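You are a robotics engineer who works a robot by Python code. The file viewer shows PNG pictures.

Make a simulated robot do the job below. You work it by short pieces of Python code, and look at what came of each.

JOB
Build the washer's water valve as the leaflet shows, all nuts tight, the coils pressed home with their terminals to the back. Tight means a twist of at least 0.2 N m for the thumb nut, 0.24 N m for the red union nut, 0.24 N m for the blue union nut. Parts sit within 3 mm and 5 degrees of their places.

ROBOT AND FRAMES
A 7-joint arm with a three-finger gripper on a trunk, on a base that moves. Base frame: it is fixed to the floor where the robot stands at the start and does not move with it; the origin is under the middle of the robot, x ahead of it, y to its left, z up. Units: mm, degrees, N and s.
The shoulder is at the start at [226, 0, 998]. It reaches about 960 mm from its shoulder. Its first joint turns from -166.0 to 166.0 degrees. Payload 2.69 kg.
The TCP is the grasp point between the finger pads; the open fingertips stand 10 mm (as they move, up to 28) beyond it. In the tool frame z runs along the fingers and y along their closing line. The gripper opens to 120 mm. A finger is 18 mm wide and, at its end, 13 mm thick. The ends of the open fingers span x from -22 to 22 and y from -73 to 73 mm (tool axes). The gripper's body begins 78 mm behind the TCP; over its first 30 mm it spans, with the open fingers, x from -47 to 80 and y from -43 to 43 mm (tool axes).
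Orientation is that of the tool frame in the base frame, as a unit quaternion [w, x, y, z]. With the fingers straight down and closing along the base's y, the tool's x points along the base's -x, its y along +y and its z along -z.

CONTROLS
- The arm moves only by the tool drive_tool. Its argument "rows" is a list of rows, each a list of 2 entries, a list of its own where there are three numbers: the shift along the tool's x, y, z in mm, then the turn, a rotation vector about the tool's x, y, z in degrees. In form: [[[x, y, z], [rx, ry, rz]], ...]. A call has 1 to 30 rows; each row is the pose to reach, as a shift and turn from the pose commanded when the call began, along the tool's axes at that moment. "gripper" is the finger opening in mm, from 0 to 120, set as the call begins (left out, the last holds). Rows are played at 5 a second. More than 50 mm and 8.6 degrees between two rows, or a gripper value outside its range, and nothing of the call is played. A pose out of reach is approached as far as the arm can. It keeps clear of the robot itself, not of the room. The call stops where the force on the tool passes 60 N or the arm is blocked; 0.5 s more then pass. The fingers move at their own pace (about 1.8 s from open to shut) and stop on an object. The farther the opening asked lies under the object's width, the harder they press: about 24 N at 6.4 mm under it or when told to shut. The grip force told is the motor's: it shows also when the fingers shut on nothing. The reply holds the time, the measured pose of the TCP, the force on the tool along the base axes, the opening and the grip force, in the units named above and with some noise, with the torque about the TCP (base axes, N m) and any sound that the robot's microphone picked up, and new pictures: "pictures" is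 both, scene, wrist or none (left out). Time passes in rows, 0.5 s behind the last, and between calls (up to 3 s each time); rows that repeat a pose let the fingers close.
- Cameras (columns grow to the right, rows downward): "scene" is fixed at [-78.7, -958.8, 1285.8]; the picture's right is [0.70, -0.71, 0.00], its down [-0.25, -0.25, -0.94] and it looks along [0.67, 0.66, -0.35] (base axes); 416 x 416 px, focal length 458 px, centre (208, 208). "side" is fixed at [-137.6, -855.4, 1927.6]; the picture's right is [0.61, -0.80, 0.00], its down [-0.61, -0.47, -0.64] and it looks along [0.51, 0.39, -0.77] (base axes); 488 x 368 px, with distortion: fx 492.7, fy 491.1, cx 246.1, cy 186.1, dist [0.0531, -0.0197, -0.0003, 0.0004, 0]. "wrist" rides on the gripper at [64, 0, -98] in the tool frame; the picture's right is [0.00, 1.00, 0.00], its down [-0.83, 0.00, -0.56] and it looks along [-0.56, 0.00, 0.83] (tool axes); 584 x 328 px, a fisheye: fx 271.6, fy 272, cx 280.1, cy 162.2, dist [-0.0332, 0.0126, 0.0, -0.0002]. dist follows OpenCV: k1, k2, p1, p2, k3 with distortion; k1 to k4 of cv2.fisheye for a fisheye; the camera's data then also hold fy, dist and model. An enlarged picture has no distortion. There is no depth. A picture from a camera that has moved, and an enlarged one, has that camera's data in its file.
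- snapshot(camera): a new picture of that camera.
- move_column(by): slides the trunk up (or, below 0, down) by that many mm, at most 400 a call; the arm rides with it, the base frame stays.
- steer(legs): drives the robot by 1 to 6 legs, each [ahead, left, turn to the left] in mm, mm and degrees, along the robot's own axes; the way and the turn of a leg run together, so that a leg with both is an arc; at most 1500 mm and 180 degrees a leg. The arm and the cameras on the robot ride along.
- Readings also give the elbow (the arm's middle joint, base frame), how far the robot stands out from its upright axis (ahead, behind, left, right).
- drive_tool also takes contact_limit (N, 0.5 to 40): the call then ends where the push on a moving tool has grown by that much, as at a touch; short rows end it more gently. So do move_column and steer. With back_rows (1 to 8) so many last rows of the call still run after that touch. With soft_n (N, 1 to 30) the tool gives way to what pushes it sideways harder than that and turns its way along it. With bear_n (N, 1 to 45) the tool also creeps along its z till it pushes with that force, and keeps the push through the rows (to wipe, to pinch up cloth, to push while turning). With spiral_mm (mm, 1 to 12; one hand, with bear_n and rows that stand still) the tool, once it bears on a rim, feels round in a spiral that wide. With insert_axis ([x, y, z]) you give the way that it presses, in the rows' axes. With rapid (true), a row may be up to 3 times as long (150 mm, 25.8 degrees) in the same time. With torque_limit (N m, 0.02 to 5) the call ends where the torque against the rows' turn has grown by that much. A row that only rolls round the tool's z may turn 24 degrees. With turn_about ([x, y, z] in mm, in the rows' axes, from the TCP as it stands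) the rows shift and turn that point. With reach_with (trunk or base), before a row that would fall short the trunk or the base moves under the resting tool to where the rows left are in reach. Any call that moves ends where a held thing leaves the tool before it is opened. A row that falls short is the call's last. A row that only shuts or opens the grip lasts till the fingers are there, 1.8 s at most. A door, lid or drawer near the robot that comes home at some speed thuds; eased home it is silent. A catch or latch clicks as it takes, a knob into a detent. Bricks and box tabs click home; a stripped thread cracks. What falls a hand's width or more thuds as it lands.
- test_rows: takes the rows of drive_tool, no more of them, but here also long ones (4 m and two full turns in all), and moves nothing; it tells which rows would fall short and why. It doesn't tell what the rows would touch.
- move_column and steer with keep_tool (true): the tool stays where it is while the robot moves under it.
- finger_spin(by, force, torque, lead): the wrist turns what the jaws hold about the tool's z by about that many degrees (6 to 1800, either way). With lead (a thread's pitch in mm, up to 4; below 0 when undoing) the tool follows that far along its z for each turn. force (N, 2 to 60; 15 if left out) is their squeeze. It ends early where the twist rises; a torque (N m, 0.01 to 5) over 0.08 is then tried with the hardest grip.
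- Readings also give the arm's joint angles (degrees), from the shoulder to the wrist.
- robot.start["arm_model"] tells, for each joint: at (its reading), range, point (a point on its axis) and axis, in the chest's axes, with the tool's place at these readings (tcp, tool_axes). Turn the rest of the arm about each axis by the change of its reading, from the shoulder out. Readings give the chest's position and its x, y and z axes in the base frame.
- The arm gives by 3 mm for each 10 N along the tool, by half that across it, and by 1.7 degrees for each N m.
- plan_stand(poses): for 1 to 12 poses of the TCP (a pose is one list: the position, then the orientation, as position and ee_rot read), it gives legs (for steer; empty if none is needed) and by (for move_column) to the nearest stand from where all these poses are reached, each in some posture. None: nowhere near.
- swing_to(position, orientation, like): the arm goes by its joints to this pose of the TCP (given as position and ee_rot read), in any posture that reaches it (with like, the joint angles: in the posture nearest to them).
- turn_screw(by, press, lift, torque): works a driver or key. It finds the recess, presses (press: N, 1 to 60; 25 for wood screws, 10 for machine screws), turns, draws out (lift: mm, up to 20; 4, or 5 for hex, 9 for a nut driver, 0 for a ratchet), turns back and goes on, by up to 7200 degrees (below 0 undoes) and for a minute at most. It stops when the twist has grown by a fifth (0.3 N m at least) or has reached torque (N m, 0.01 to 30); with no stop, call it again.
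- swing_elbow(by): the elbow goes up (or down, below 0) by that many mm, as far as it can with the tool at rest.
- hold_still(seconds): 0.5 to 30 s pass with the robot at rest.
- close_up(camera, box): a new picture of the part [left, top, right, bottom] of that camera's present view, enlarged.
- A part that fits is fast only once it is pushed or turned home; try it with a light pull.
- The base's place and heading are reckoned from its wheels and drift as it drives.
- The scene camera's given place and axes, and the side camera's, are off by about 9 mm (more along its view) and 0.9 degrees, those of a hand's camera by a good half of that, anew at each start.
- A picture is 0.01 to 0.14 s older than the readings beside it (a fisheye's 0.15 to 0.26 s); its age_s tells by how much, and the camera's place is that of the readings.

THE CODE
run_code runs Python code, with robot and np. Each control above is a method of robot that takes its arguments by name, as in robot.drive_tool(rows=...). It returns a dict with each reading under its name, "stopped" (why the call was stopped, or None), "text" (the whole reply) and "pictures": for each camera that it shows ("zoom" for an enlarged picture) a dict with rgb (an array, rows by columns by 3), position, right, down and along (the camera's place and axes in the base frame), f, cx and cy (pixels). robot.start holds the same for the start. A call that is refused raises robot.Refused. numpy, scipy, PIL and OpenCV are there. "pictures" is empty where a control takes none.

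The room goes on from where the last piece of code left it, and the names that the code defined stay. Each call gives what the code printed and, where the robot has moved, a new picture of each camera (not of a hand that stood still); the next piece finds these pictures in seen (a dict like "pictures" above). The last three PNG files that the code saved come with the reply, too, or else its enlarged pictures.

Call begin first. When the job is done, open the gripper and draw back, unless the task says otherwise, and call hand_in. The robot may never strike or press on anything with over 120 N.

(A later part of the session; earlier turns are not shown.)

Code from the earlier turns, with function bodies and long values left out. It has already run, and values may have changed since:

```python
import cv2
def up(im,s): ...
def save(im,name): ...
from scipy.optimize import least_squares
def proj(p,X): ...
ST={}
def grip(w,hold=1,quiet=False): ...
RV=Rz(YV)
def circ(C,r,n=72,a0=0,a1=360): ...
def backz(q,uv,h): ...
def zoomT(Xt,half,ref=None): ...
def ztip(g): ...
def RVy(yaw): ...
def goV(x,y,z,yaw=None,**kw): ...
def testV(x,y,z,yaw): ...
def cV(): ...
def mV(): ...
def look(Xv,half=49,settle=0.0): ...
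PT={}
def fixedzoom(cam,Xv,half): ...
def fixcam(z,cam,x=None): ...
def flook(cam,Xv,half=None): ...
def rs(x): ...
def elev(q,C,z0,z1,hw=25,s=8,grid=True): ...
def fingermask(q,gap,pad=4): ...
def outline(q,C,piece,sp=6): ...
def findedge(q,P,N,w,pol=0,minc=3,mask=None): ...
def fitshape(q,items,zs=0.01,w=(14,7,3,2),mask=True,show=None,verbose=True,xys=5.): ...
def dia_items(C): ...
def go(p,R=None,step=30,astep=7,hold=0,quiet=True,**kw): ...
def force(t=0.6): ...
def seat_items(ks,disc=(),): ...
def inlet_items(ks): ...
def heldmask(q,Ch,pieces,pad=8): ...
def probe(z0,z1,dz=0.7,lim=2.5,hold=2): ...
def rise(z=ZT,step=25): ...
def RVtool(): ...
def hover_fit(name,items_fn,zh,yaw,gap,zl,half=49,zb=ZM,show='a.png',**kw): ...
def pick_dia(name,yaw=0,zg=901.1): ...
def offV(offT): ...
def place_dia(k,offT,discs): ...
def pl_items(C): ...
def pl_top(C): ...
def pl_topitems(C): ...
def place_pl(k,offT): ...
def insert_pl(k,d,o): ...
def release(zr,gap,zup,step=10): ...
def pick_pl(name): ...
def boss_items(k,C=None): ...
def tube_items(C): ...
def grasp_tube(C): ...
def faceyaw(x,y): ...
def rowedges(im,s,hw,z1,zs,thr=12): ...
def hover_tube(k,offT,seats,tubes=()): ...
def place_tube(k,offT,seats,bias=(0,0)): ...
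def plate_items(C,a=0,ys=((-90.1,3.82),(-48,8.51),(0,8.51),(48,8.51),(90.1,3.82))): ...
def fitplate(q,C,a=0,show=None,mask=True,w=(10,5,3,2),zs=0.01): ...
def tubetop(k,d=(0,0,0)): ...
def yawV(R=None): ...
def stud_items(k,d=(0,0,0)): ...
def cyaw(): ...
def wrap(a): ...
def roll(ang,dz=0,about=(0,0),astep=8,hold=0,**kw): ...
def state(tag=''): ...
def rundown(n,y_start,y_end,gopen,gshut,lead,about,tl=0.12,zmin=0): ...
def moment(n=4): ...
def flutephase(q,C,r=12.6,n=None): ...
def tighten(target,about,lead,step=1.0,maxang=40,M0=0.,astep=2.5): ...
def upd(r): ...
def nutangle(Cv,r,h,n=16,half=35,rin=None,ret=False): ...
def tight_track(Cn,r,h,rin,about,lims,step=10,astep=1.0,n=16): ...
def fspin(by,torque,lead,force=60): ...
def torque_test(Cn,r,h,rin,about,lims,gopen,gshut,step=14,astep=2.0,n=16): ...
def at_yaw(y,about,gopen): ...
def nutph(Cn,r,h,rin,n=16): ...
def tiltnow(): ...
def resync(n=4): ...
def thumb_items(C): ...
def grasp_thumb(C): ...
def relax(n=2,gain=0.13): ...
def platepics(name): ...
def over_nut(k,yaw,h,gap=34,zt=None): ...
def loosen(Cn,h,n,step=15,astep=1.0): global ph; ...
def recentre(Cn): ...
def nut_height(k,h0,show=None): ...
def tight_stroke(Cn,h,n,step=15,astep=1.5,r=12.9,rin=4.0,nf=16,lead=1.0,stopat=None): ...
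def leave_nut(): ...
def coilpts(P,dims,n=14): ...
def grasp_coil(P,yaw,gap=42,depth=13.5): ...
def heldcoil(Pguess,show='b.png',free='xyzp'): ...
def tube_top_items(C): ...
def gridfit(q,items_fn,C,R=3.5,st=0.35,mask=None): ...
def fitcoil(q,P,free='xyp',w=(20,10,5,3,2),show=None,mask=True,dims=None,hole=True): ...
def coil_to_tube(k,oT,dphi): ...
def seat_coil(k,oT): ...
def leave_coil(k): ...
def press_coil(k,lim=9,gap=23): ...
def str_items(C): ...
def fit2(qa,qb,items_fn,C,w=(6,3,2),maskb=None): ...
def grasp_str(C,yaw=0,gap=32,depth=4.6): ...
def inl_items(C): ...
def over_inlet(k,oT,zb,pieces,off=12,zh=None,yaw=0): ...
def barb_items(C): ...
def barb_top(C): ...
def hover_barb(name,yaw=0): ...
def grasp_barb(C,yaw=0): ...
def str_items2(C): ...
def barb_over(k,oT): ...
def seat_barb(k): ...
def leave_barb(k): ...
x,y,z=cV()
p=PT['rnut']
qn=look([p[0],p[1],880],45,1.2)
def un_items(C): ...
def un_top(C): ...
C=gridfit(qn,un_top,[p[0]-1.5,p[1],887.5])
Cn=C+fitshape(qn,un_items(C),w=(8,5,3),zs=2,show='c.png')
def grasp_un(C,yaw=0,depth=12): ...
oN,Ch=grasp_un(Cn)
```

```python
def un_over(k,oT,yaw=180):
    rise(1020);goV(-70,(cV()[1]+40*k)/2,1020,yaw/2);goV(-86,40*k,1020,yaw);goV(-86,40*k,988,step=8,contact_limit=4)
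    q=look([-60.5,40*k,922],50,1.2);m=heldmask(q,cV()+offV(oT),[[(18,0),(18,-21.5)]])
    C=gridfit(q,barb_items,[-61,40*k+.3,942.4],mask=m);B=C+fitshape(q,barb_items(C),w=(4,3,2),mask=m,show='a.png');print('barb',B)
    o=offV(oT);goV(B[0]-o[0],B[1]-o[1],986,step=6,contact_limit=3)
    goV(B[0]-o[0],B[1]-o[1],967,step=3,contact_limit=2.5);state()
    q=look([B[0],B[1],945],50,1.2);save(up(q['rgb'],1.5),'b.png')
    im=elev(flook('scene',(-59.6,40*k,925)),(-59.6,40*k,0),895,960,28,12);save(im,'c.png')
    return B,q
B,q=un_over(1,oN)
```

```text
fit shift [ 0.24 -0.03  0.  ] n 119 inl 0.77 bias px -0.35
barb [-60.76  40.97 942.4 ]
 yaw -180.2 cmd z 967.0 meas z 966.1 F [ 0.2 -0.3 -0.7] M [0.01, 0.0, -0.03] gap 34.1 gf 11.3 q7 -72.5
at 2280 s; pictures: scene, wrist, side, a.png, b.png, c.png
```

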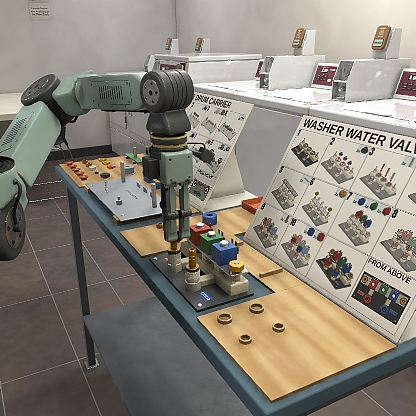

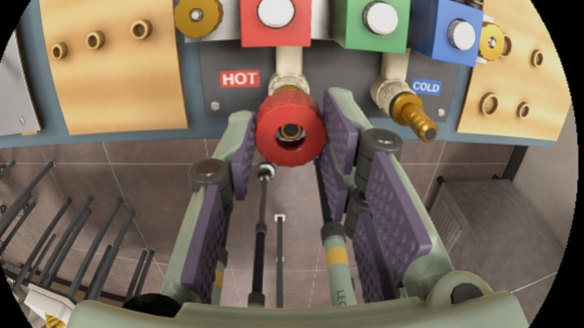

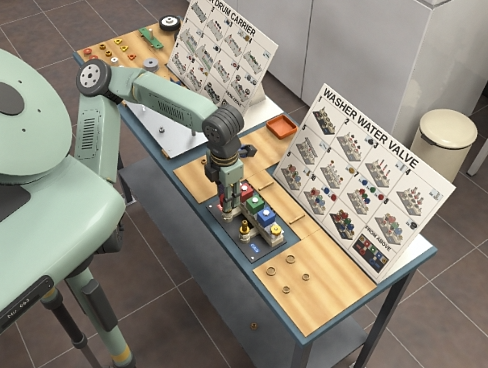

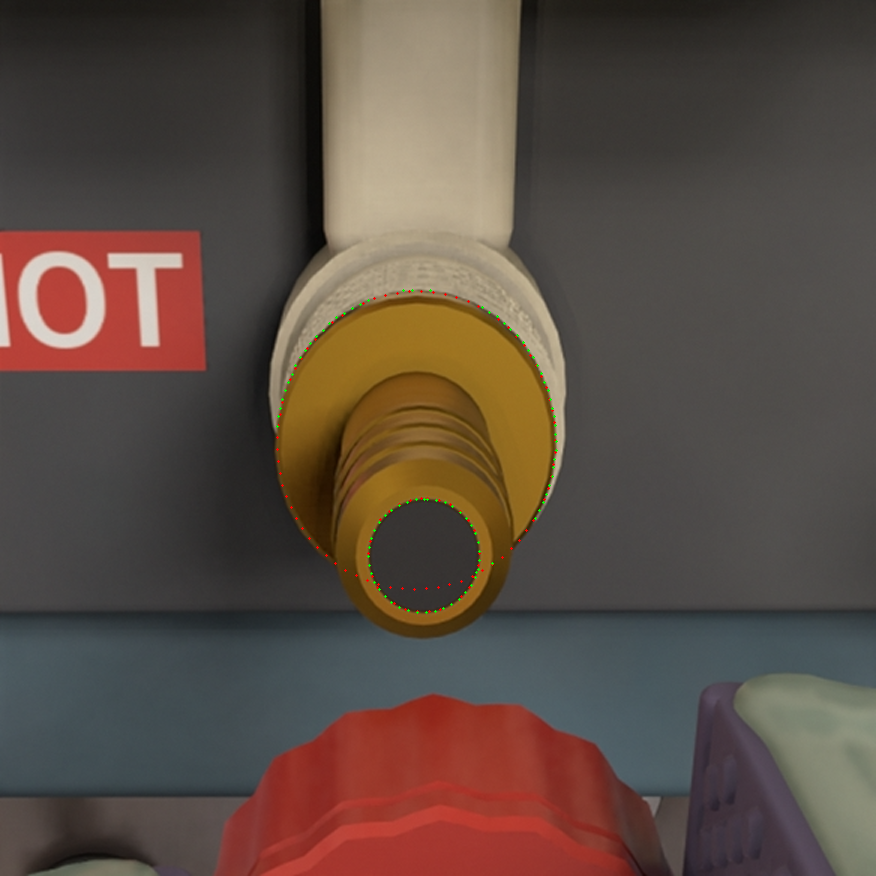

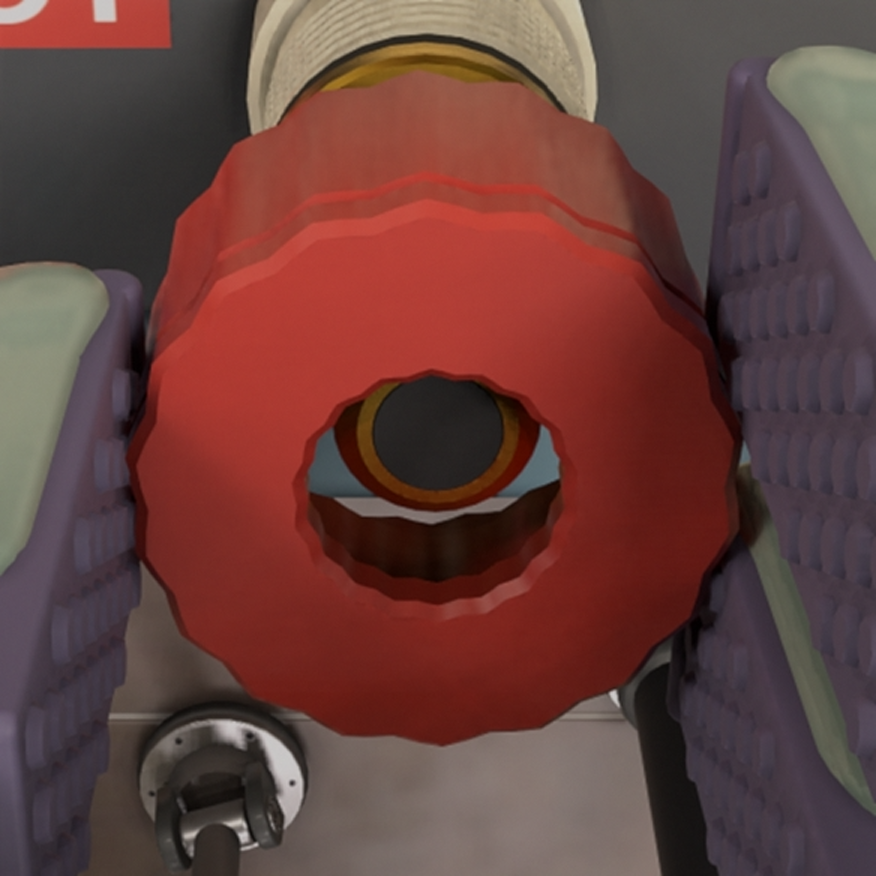

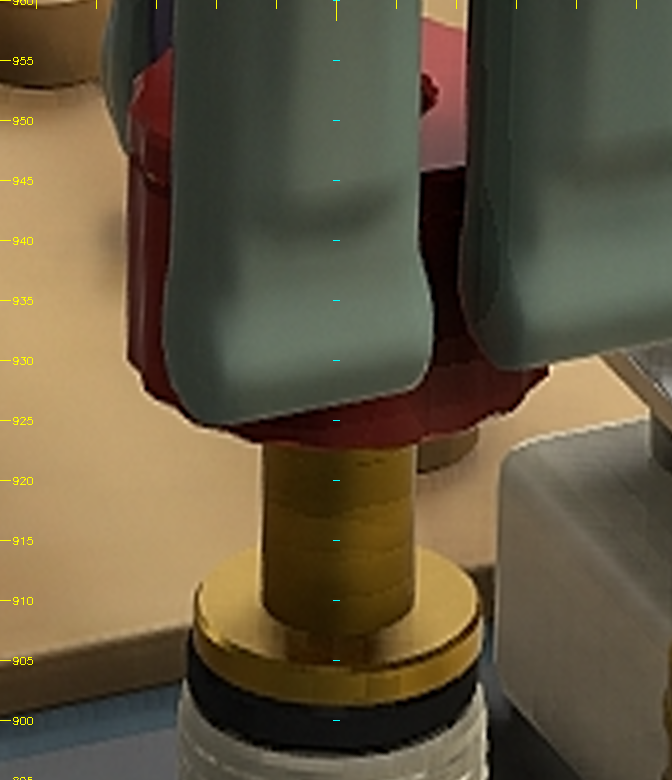

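```python
x,y,z=cV();goV(x-0.15,y-0.45,z,step=3)
zz,F=probe(963,956,1.4,lim=2.2)
if zz<957:
    x,y,z=cV();r=goV(x,y,949,step=2.5,contact_limit=2.5);state()
    if not r['stopped']:
        upd(robot.hold_still(seconds=0.8))
        im=elev(flook('scene',(-59.6,40,915)),(-59.6,40,0),885,945,28,12);save(im,'c.png')
        q=look([-60.5,40.5,935],52);save(up(q['rgb'],1.5),'b.png')
```

```text
z 963.0 meas 962.9 F [0.6 0.9 0.3]
z 961.6 meas 961.2 F [-0.3 -0.7 -0.1]
z 960.2 meas 958.8 F [ 0.1 -0.2 -1.1]
z 958.8 meas 958.1 F [-0.4 -0.  -0.1]
z 957.4 meas 955.6 F [ 0.7 -0.1  0.4]
z 956.0 meas 955.4 F [ 0.5 -0.8  0.4]
 yaw -180.2 cmd z 949.0 meas z 948.0 F [ 0.8 -0.8 -0.7] M [0.0, -0.02, 0.02] gap 34.1 gf 11.2 q7 -73.0
at 2287 s; pictures: scene, wrist, side, c.png, b.png
```

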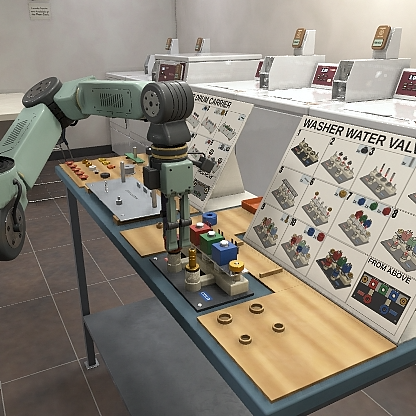

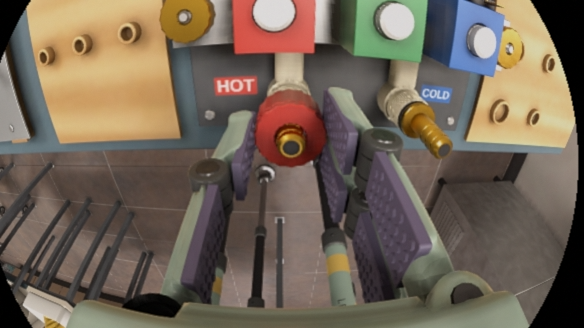

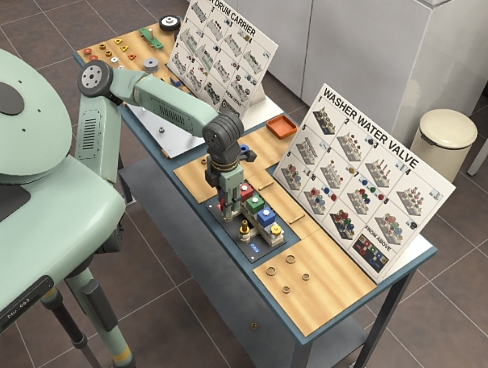

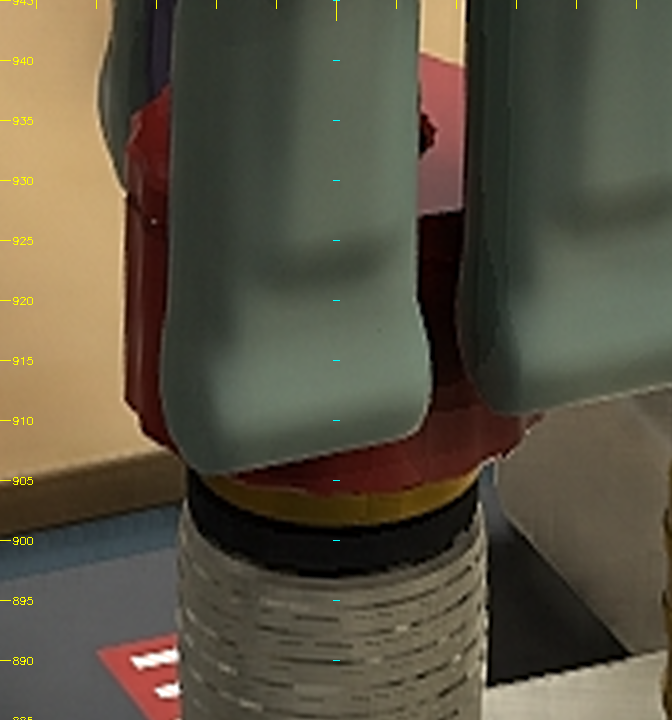

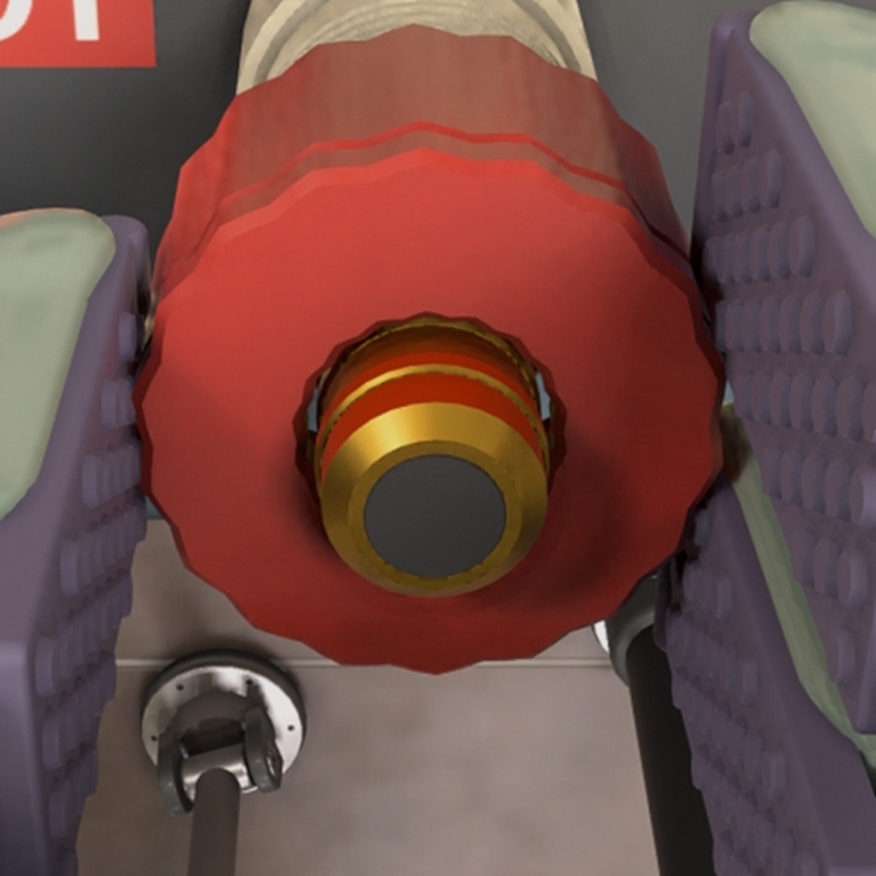

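```python
x,y,z=cV();goV(x-0.35,y-0.1,z,step=3)
zz,F=probe(947.5,928,0.9,lim=2.5)
upd(robot.hold_still(seconds=0.8));state()
im=elev(flook('scene',(-59.6,40,910)),(-59.6,40,0),880,940,28,12);save(im,'c.png')
q=look([-60.5,40.5,zz-18],52);save(up(q['rgb'],1.5),'b.png')
```

```text
z 947.5 meas 946.2 F [ 1.3  1.7 -0.3]
z 946.6 meas 945.1 F [ 1.   0.8 -0.8]
z 945.7 meas 943.5 F [ 1.1  0.4 -0.4]
z 944.8 meas 943.6 F [ 1.   0.  -0.9]
z 943.9 meas 942.8 F [ 0.5  0.8 -1.1]
z 943.0 meas 941.6 F [ 1.2 -0.  -0.8]
z 942.1 meas 941.6 F [1.1 0.9 0.2]
z 941.2 meas 939.8 F [ 0.9  1.  -1.3]
z 940.3 meas 939.9 F [ 1.5  0.5 -0.9]
z 939.4 meas 938.1 F [ 1.1 -0.3 -0.6]
z 938.5 meas 936.6 F [-0.2  0.9 -1.4]
z 937.6 meas 937.1 F [ 0.3  0.1 -0.8]
z 936.7 meas 937.1 F [ 0.3  0.3 -0.7]
z 935.8 meas 935.4 F [-0.1 -0.7 -1.3]
z 934.9 meas 935.4 F [0.6 0.8 2.2]
z 934.0 meas 935.4 F [1.  0.  1.6]
z 933.1 meas 935.4 F [0.7 1.2 4.4]
 yaw -180.2 cmd z 933.1 meas z 935.4 F [-0.5 -0.8  4.8] M [-0.01, 0.02, 0.0] gap 34.1 gf 10.7 q7 -74.8
at 2301 s; pictures: scene, wrist, side, c.png, b.png
```

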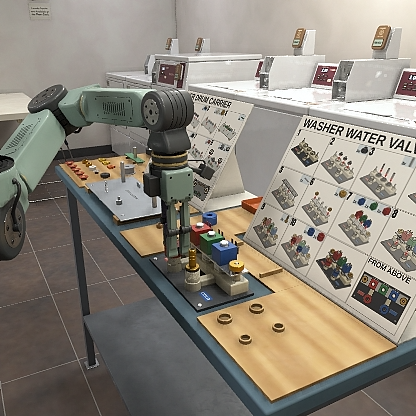

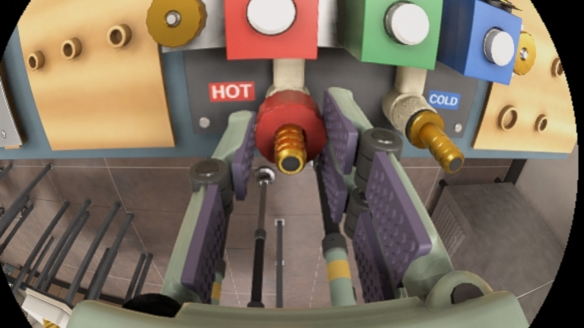

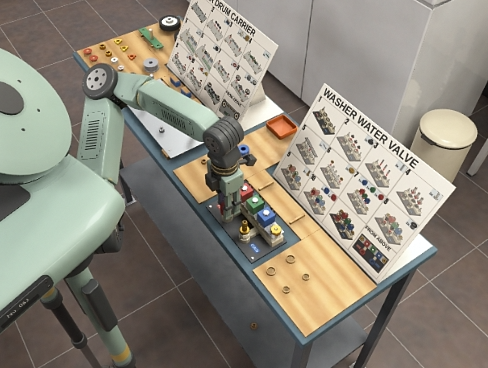

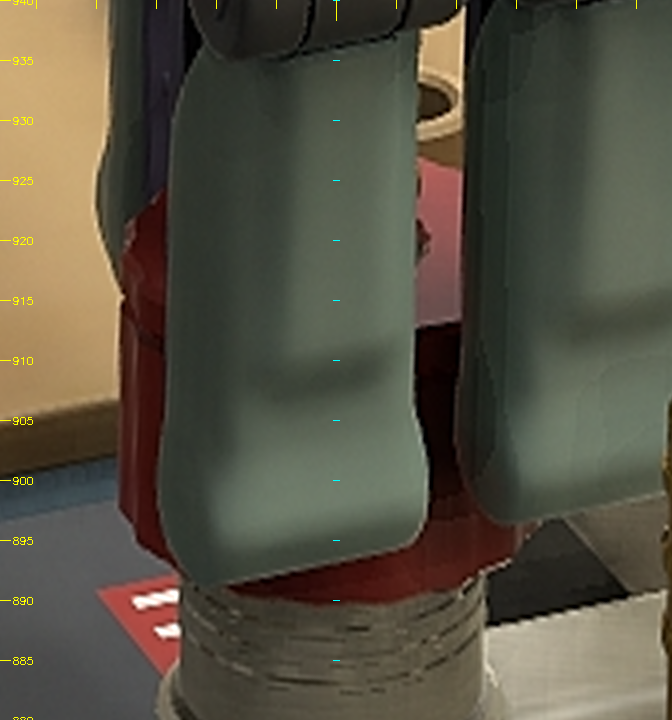

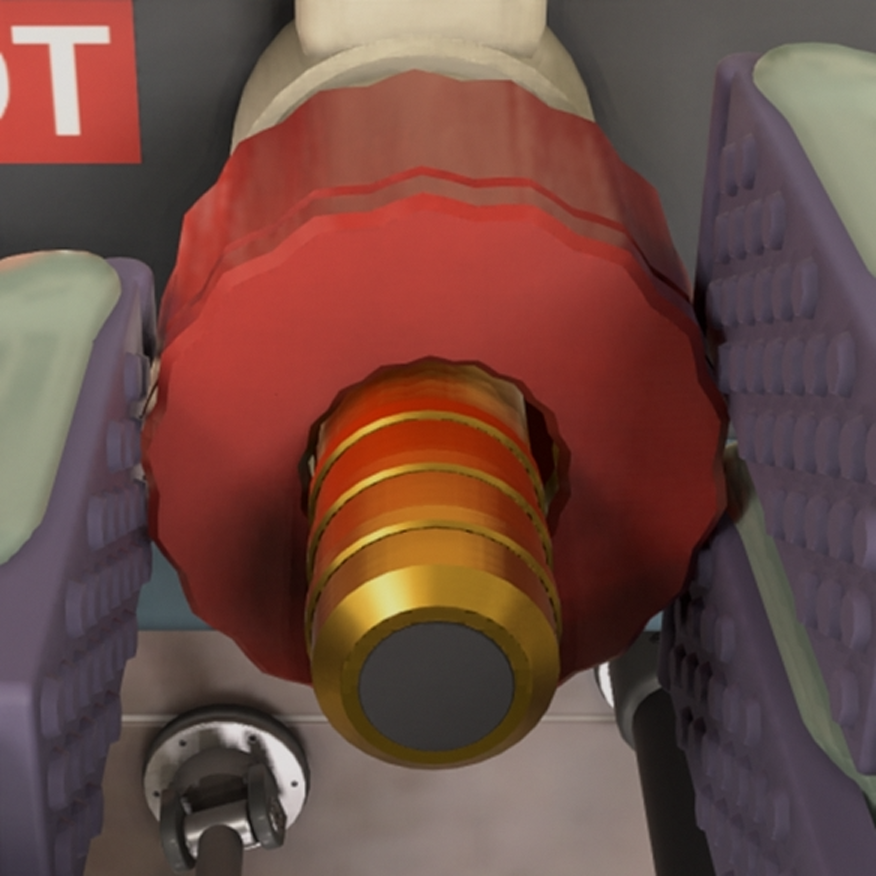

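```python
AU=(0,0.35)
x,y,z=cV();goV(x,y,934.3,step=3,hold=2);state()
for i in range(4):
    r=roll(47.5,2.2*47.5/360,AU,astep=5,hold=2,torque_limit=0.15);state(i)
    if r['stopped']: break
upd(robot.hold_still(seconds=0.8))
im=elev(flook('scene',(-59.6,40,910)),(-59.6,40,0),880,940,28,12);save(im,'c.png')
q=look([-60.5,40.5,917],52);save(up(q['rgb'],1.5),'b.png')
```

```text
yaw -180.2 cmd z 934.3 meas z 935.2 F [-0.1 -0.   4.4] M [0.02, 0.0, -0.02] gap 34.1 gf 10.8 q7 -74.8
0 yaw -227.7 cmd z 934.0 meas z 934.9 F [-1.9 -4.   3.3] M [-0.04, 0.03, 0.06] gap 34.1 gf 11.0 q7 -30.4
1 yaw 84.9 cmd z 933.7 meas z 935.2 F [ 0.3 -1.5  2.8] M [-0.04, 0.04, 0.03] gap 34.1 gf 11.4 q7 16.9
2 yaw 37.4 cmd z 933.4 meas z 935.0 F [ 0.2 -0.8  3.3] M [0.01, 0.01, 0.06] gap 34.1 gf 11.2 q7 64.2
3 yaw -10.5 cmd z 933.1 meas z 933.5 F [-0.5 -2.7  3.3] M [0.0, 0.02, 0.05] gap 34.1 gf 10.7 q7 112.0
at 2312 s; pictures: scene, wrist, side, c.png, b.png
```

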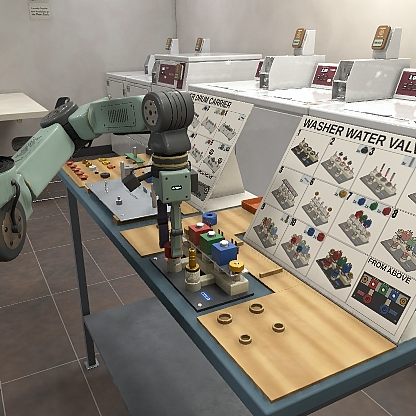

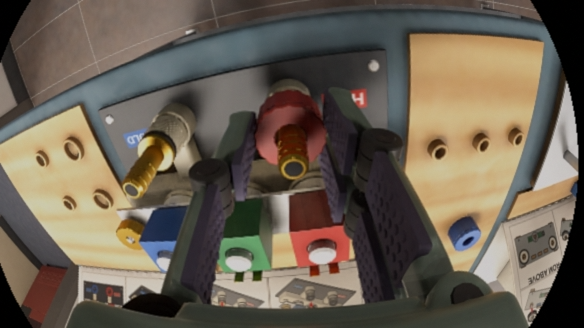

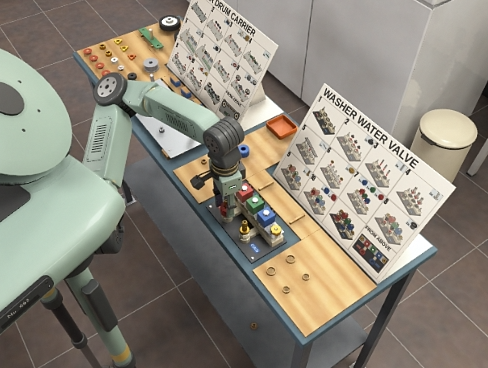

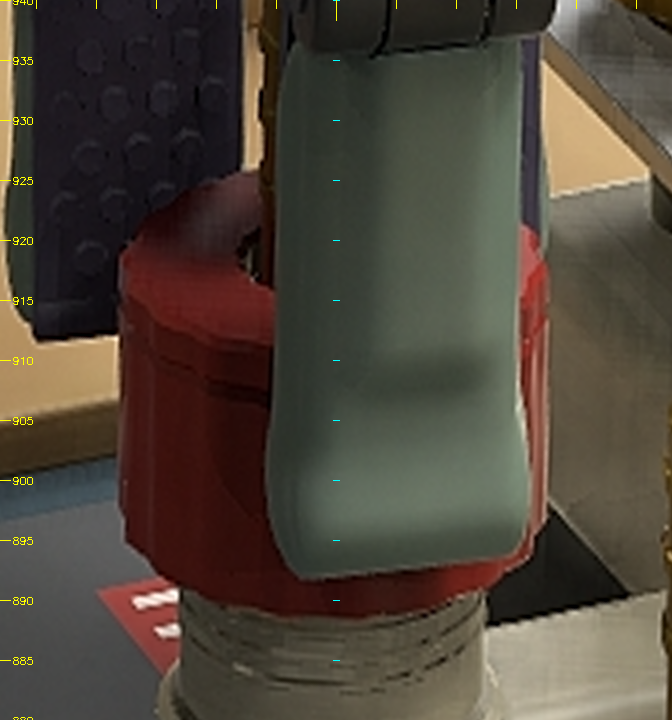

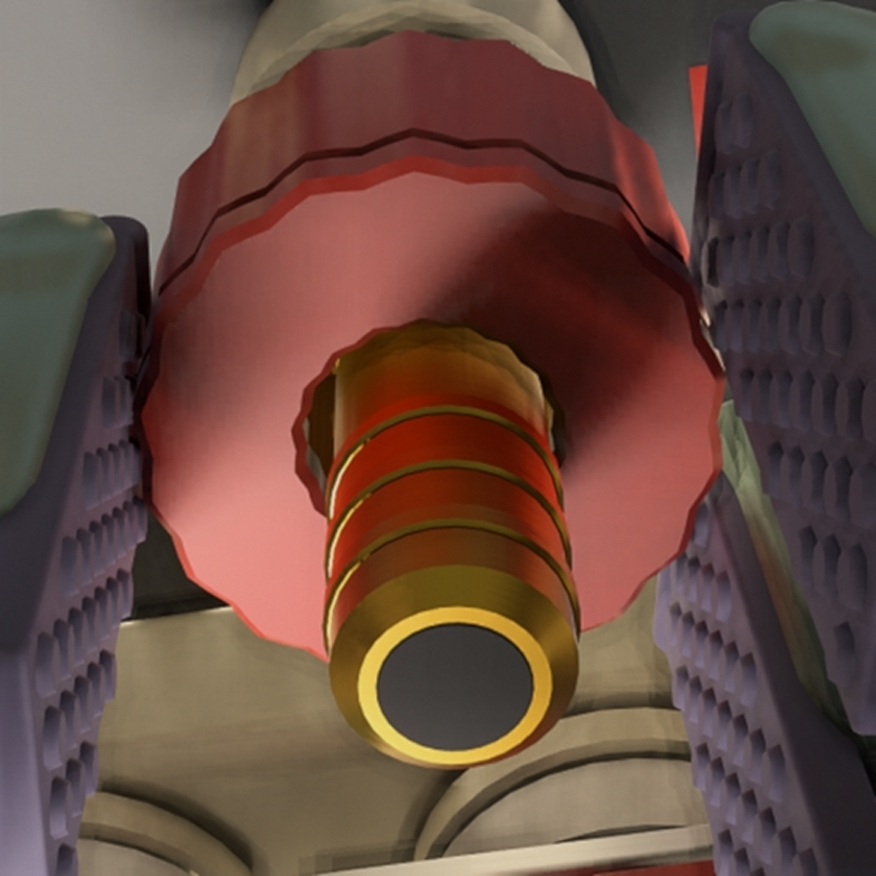

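```python
x,y,z=cV();goV(x-0.1,y-0.3,933.8,step=3,hold=2)
r=rundown(3,180,-10,41,30.5,2.2,AU,tl=0.13,zmin=926)
upd(robot.hold_still(seconds=0.8))
im=elev(flook('scene',(-59.6,40,910)),(-59.6,40,0),880,940,28,12);save(im,'c.png')
```

```text
0 yaw -10.2 cmd z 932.6 meas z 931.6 F [-0.2  0.5  1. ] M [0.02, -0.03, 0.0] gap 33.9 gf 11.6 q7 111.6
1 yaw -10.3 cmd z 931.5 meas z 929.9 F [ 0.1 -0.4  0.4] M [0.04, 0.02, 0.07] gap 33.9 gf 11.6 q7 110.9
2 yaw -10.3 cmd z 930.3 meas z 928.0 F [-0.8  0.2 -0.3] M [0.03, 0.0, 0.01] gap 34.0 gf 11.8 q7 111.6
at 2351 s; pictures: scene, wrist, side, c.png
```

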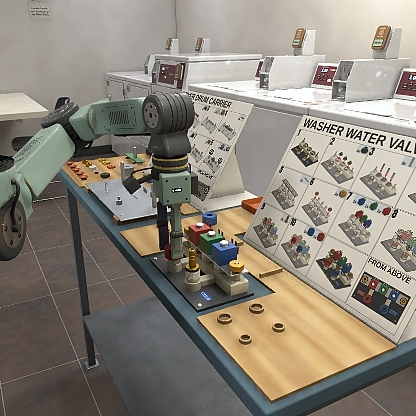

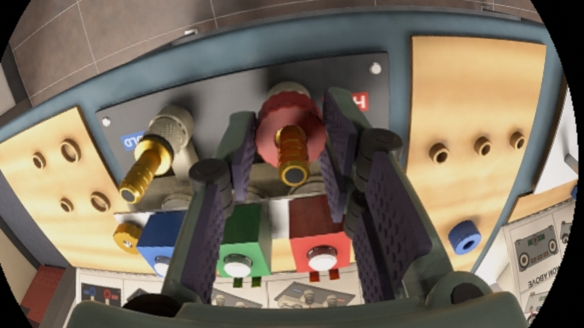

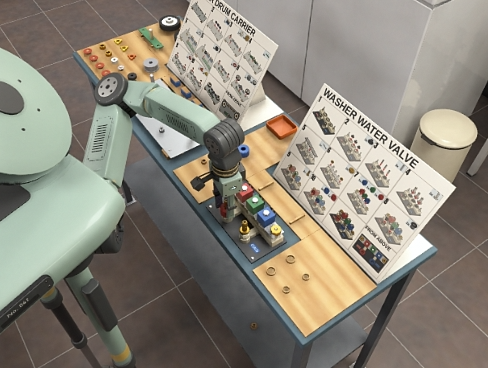

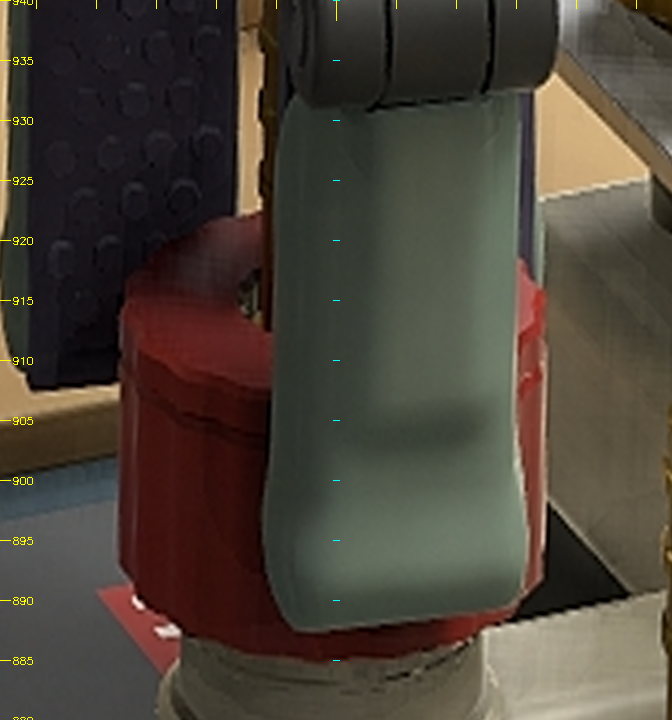

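```python
grip(41,2,quiet=True);x,y,z=cV();goV(x,y,z+1.0,step=3)
r=rundown(3,180,-10,41,30.5,2.2,AU,tl=0.13,zmin=927)
upd(robot.hold_still(seconds=0.8));state()
im=elev(flook('scene',(-59.6,40,910)),(-59.6,40,0),880,940,28,12);save(im,'c.png')
q=look([-60.5,40.5,912],52);save(up(q['rgb'],1.5),'b.png')
```

```text
0 yaw -10.4 cmd z 930.2 meas z 929.1 F [-0.4 -0.9 -0.4] M [-0.01, -0.03, -0.02] gap 33.9 gf 11.2 q7 110.8
  >> stopped in row 16: the torque grew by the amount asked; the commanded pose is now the measured one
STOP stopped in row 16: the torque grew by the amount asked; the commanded pose is now the measured one turned 117.8
1 yaw 62.0 cmd z 929.4 meas z 928.6 F [ 1.  -0.9  0.1] M [0.04, 0.01, 0.01] gap 34.3 gf 11.2 q7 39.2
 yaw 62.0 cmd z 929.4 meas z 928.6 F [ 0.5 -0.6 -0.6] M [0.04, -0.04, -0.04] gap 34.3 gf 11.6 q7 39.1
at 2376 s; pictures: scene, wrist, side, c.png, b.png
```

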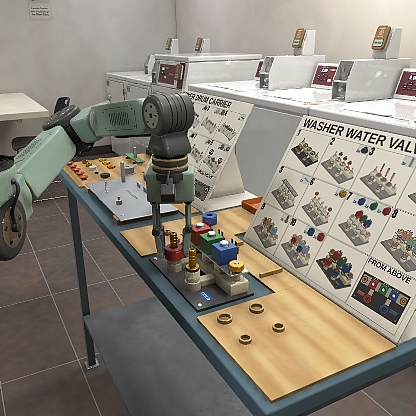

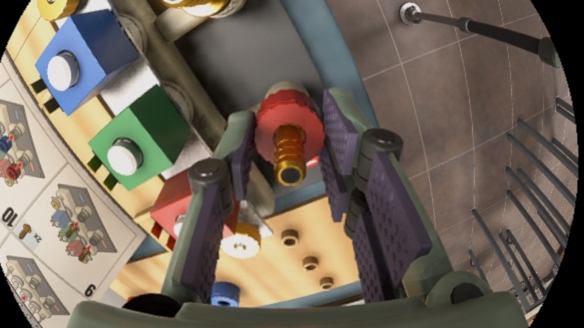

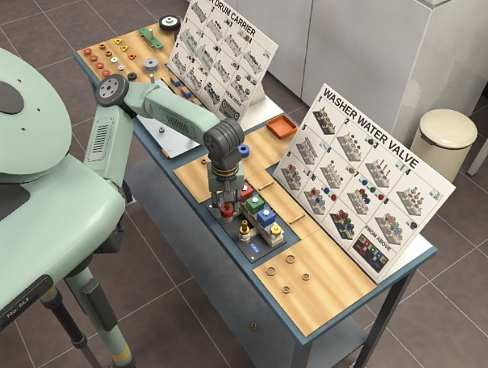

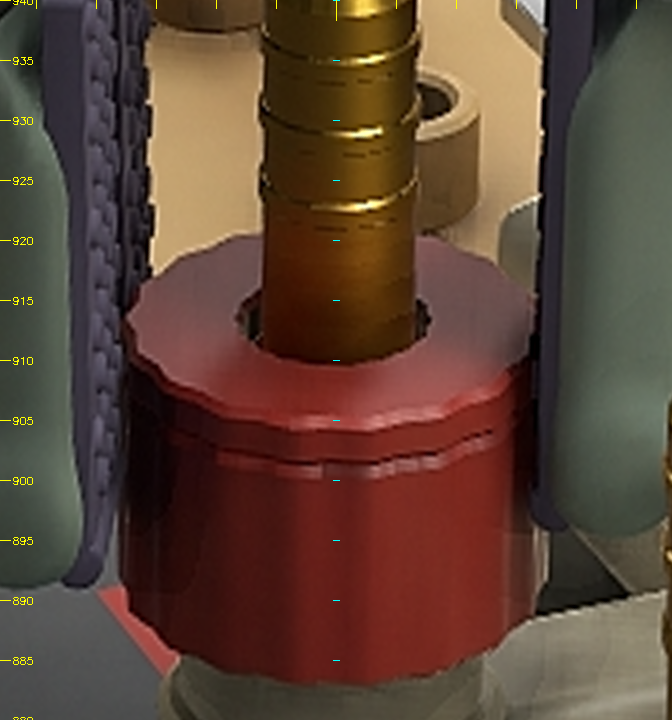

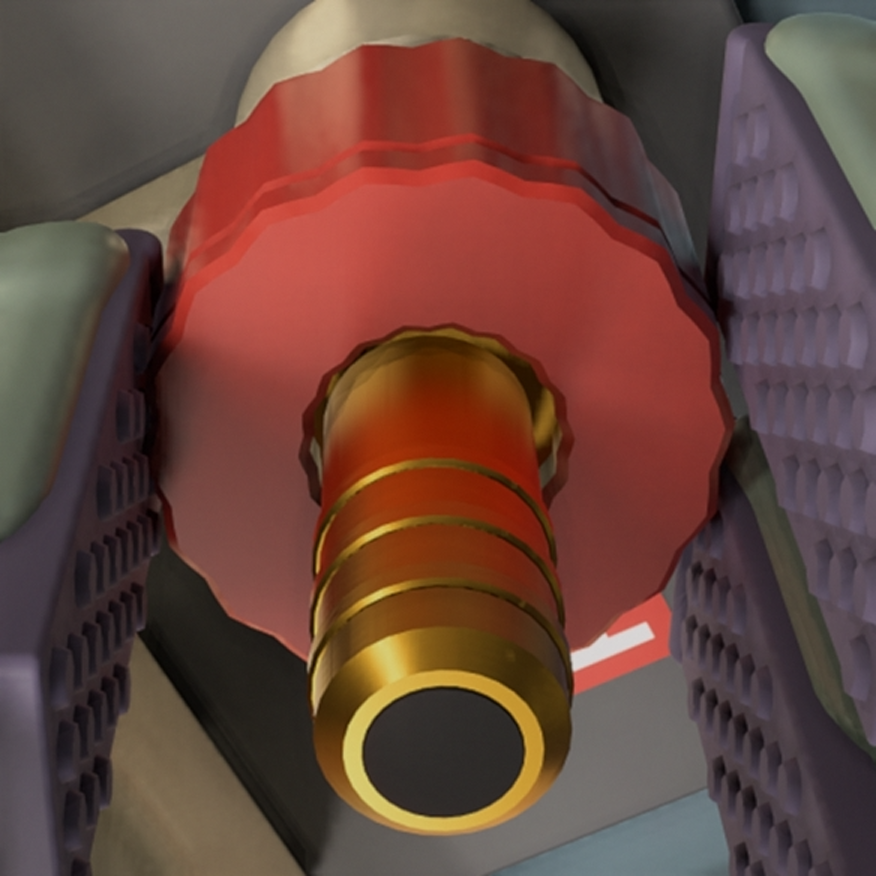

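```python
def unangle(C,settle=1.0,show=None):
    q=look([C[0],C[1],C[2]-3],52,settle);m=fingermask(q,q['gap'])
    P=proj(q,np.vstack([circ((C[0],C[1],z),7.2,40) for z in (C[2]+3,943)]));mm=np.zeros_like(m);cv2.fillConvexPoly(mm,cv2.convexHull(P.astype(np.int32)),1);m=m|mm
    C=np.array(C,float);C=C+fitshape(q,un_items(C),w=(24,12,6,4),mask=m,verbose=False,show=show);C[2]=913.0
    near=np.degrees(np.arctan2(*(q['position']-C)[1::-1]));a=np.radians(near+np.linspace(-50,50,200));h=C[2]-21.2;r=17.5
    P=np.c_[C[0]+r*np.cos(a),C[1]+r*np.sin(a),np.full(len(a),h)]
    uv=proj(q,P);N=proj(q,P+0.1*np.c_[np.cos(a),np.sin(a),0*a])-uv;N/=np.linalg.norm(N,axis=1)[:,None]
    E,ok=findedge(q,uv,N,10);X=backz(q,E[ok],h)-C;rr=np.hypot(X[:,0],X[:,1]);aa=np.arctan2(X[:,1],X[:,0])
    A=np.c_[np.ones(len(aa)),np.cos(aa),np.sin(aa),np.cos(18*aa),np.sin(18*aa)]
    s=least_squares(lambda c:A@c-rr,[r,0,0,0,0],loss='soft_l1',f_scale=0.05).x
    return (np.degrees(np.arctan2(s[4],s[3]))/18)%20,np.hypot(s[3],s[4]),C
def un_centre(C,zt=929.4):
    o=offV(np.array([0,0.35,0]));goV(C[0]-o[0],C[1]-o[1],zt,cyaw(),step=3)
grip(41,2,quiet=True);roll(-(170-cyaw()%360),0,AU,contact_limit=6)
ph,amp,Cu=unangle([-61.2,40.2,913],show='a.png');print(ph,amp,Cu);un_centre(Cu)
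ph,amp,Cu=unangle(Cu);print(ph,amp,Cu)
grip(20,4,quiet=True);state('grip');print('m0',moment(4))
tot=0
for i in range(10):
    rr=roll(8,0.03,AU,astep=2.0);p2,amp,Cu=unangle(Cu,0.8);dp=(ph-p2+4)%20-4;ph=p2;tot+=dp
    print('nut %.1f sum %.1f Mz %.2f rest %.2f'%(dp,tot,rr['moment'][2],ST['r']['moment'][2]),(np.array(rr['contact_force'])@RV).round(1))
    if rr['moment'][2]>0.31 or dp<3: break
state()
```

```text
16.522555105483452 0.2986956786203664 [-61.51  39.64 913.  ]
16.37123255465931 0.2975888774816832 [-61.17  40.05 913.  ]
grip yaw -190.5 cmd z 929.4 meas z 927.9 F [0.6 1.9 0.7] M [-0.03, 0.01, -0.05] gap 33.9 gf 23.5 q7 -65.2
m0 [ 0.03 -0.03 -0.04]
nut 7.5 sum 7.5 Mz 0.14 rest 0.05 [-0.3 -1.1  0.2]
nut 8.0 sum 15.5 Mz 0.10 rest 0.09 [-0.4 -0.1  0.8]
nut 7.9 sum 23.4 Mz 0.22 rest 0.10 [-0.2  0.2 -0.5]
nut 6.1 sum 29.5 Mz 0.32 rest 0.07 [ 0.1  0.3 -0.4]
 yaw -222.1 cmd z 929.3 meas z 928.4 F [-0.8 -0.2  0. ] M [-0.06, 0.13, 0.07] gap 33.9 gf 23.7 q7 -36.2
at 2393 s; pictures: scene, wrist, side, a.png
```

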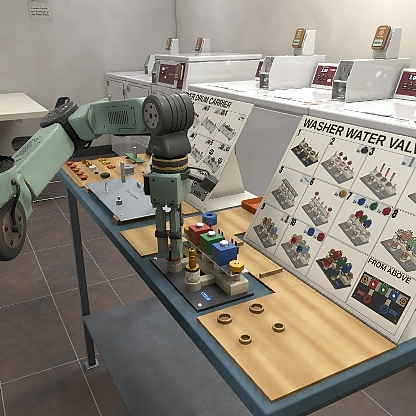

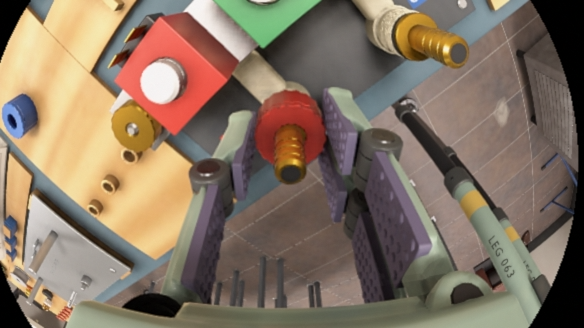

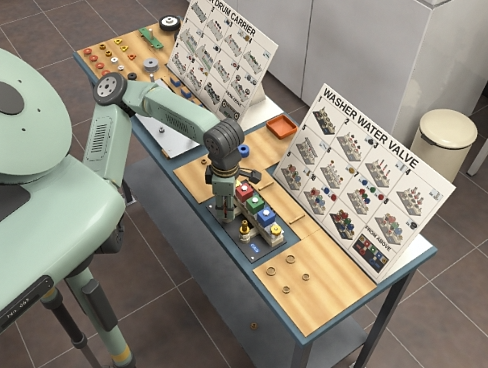

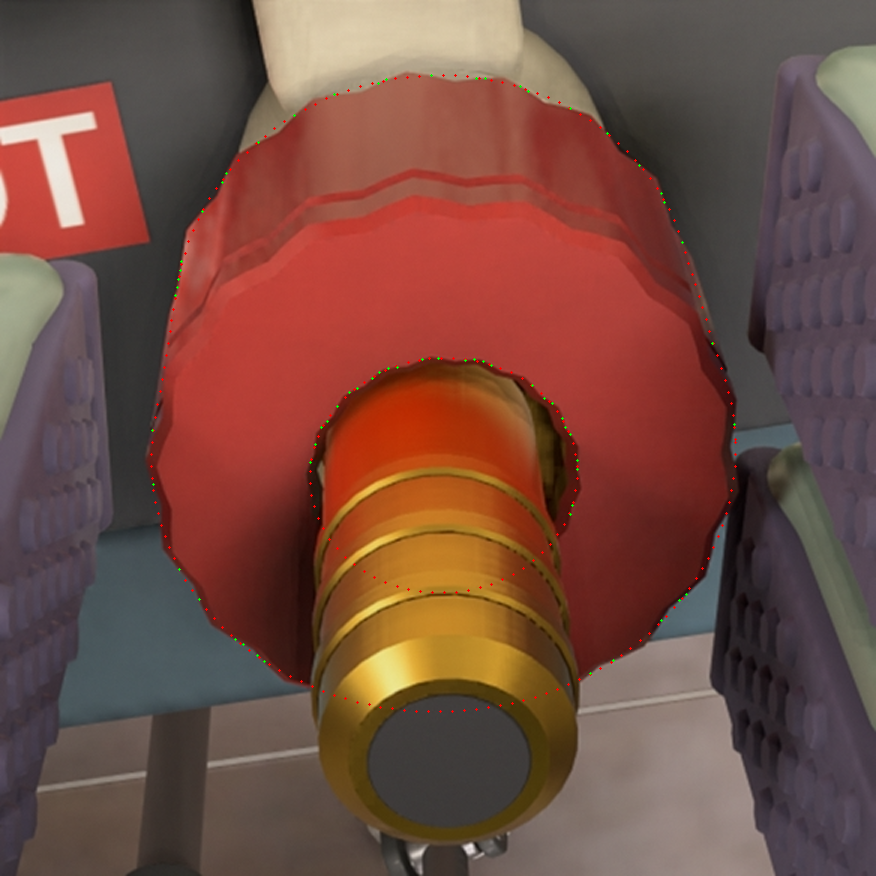

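```python
rr=roll(8,0.02,AU,astep=2.0);p2,amp,Cu=unangle(Cu,0.8);dp=(ph-p2+4)%20-4;ph=p2
print('nut %.1f Mz %.2f rest %.2f'%(dp,rr['moment'][2],ST['r']['moment'][2]))
grip(41,2,quiet=True);roll(-(150-cyaw()%360),0,AU,contact_limit=6)
ph,amp,Cu=unangle(Cu);un_centre(Cu);ph,amp,Cu=unangle(Cu)
r=fspin(30,0.30,2.2)
p2,amp,Cu=unangle(Cu);print('nut',(ph-p2+4)%20-4);ph=p2;state()
```

```text
nut 4.8 Mz 0.21 rest 0.06
  >> fingers rolled: 1.0
  >> strokes: 2
  >> stopped: the twist at the wrist rose to the torque asked for
hand turned 10.7 the twist at the wrist rose to the torque asked for
nut 3.3186054914204206
 yaw -220.9 cmd z 929.4 meas z 928.8 F [-1.  -0.8 -0.3] M [0.0, -0.04, 0.01] gap 51.0 gf 0.0 q7 -35.9
at 2413 s; pictures: scene, wrist, side, 2730_zoom.png, 2733_zoom.png, 2736_zoom.png
```

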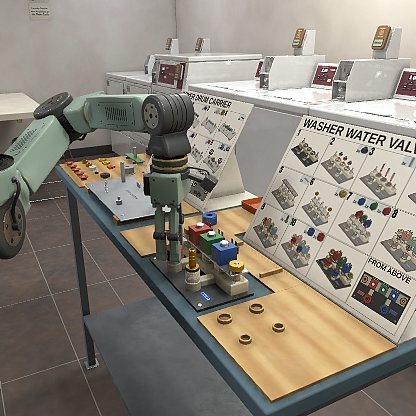

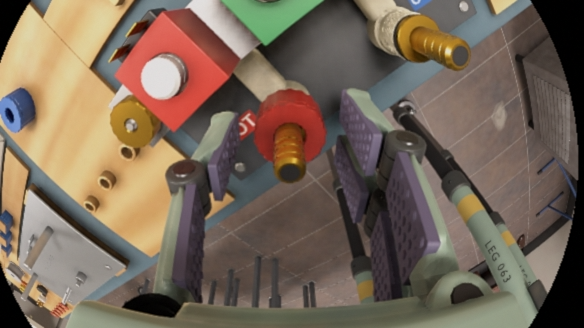

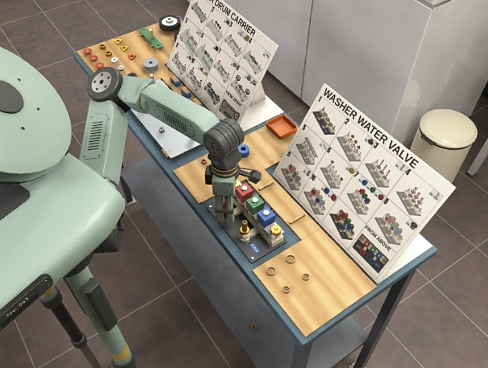

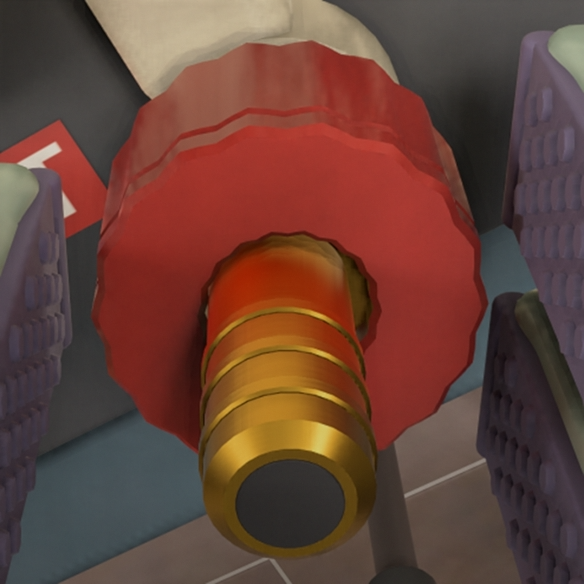

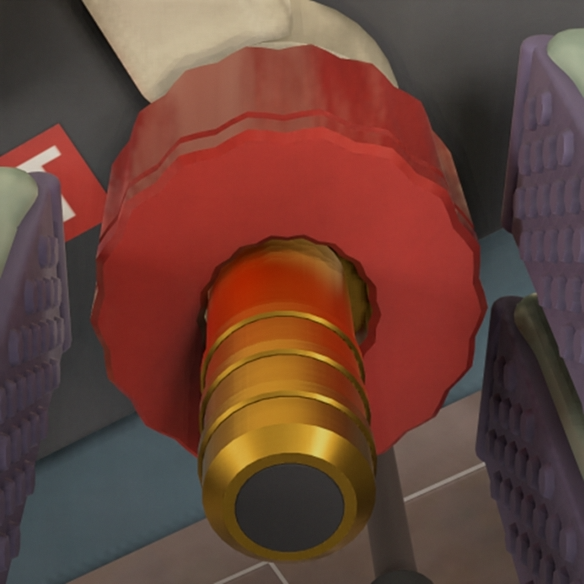

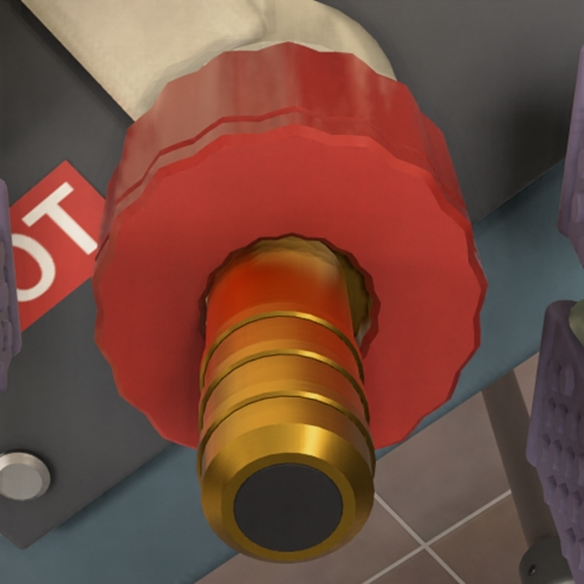

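```python
def un_test(Cu,lims,step=14):
    for tl in lims:
        grip(41,2,quiet=True);ph,amp,Cu=unangle(Cu);un_centre(Cu);grip(20,4,quiet=True);m0=moment(3)[2];y0=cyaw()
        rr=roll(step,0,AU,astep=2.0,torque_limit=tl)
        grip(41,2,quiet=True);p2,amp,Cu=unangle(Cu);dp=(ph-p2+4)%20-4
        print('limit %.2f m0 %.2f hand %.1f nut %.1f'%(tl,m0,wrap(y0-cyaw()),dp),'HIT' if rr['stopped'] else 'no','Mz',rr['moment'][2],'yaw %.0f'%(cyaw()%360))
    return Cu
Cu=un_test(Cu,[0.30,0.32,0.30,0.27])
```

```text
limit 0.30 m0 0.08 hand 14.0 nut 5.8 no Mz 0.25 yaw 125
limit 0.32 m0 -0.04 hand 14.0 nut 4.4 no Mz 0.22 yaw 111
  >> stopped in row 5: the torque grew by the amount asked; the commanded pose is now the measured one
STOP stopped in row 5: the torque grew by the amount asked; the commanded pose is now the measured one turned 6.6
limit 0.30 m0 -0.06 hand 6.6 nut 1.0 HIT Mz -0.13 yaw 105
  >> stopped in row 2: the torque grew by the amount asked; the commanded pose is now the measured one
STOP stopped in row 2: the torque grew by the amount asked; the commanded pose is now the measured one turned 0.9
limit 0.27 m0 -0.03 hand 0.9 nut -0.0 HIT Mz -0.11 yaw 104
at 2445 s; pictures: scene, wrist, side, 2770_zoom.png, 2773_zoom.png, 2781_zoom.png
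```

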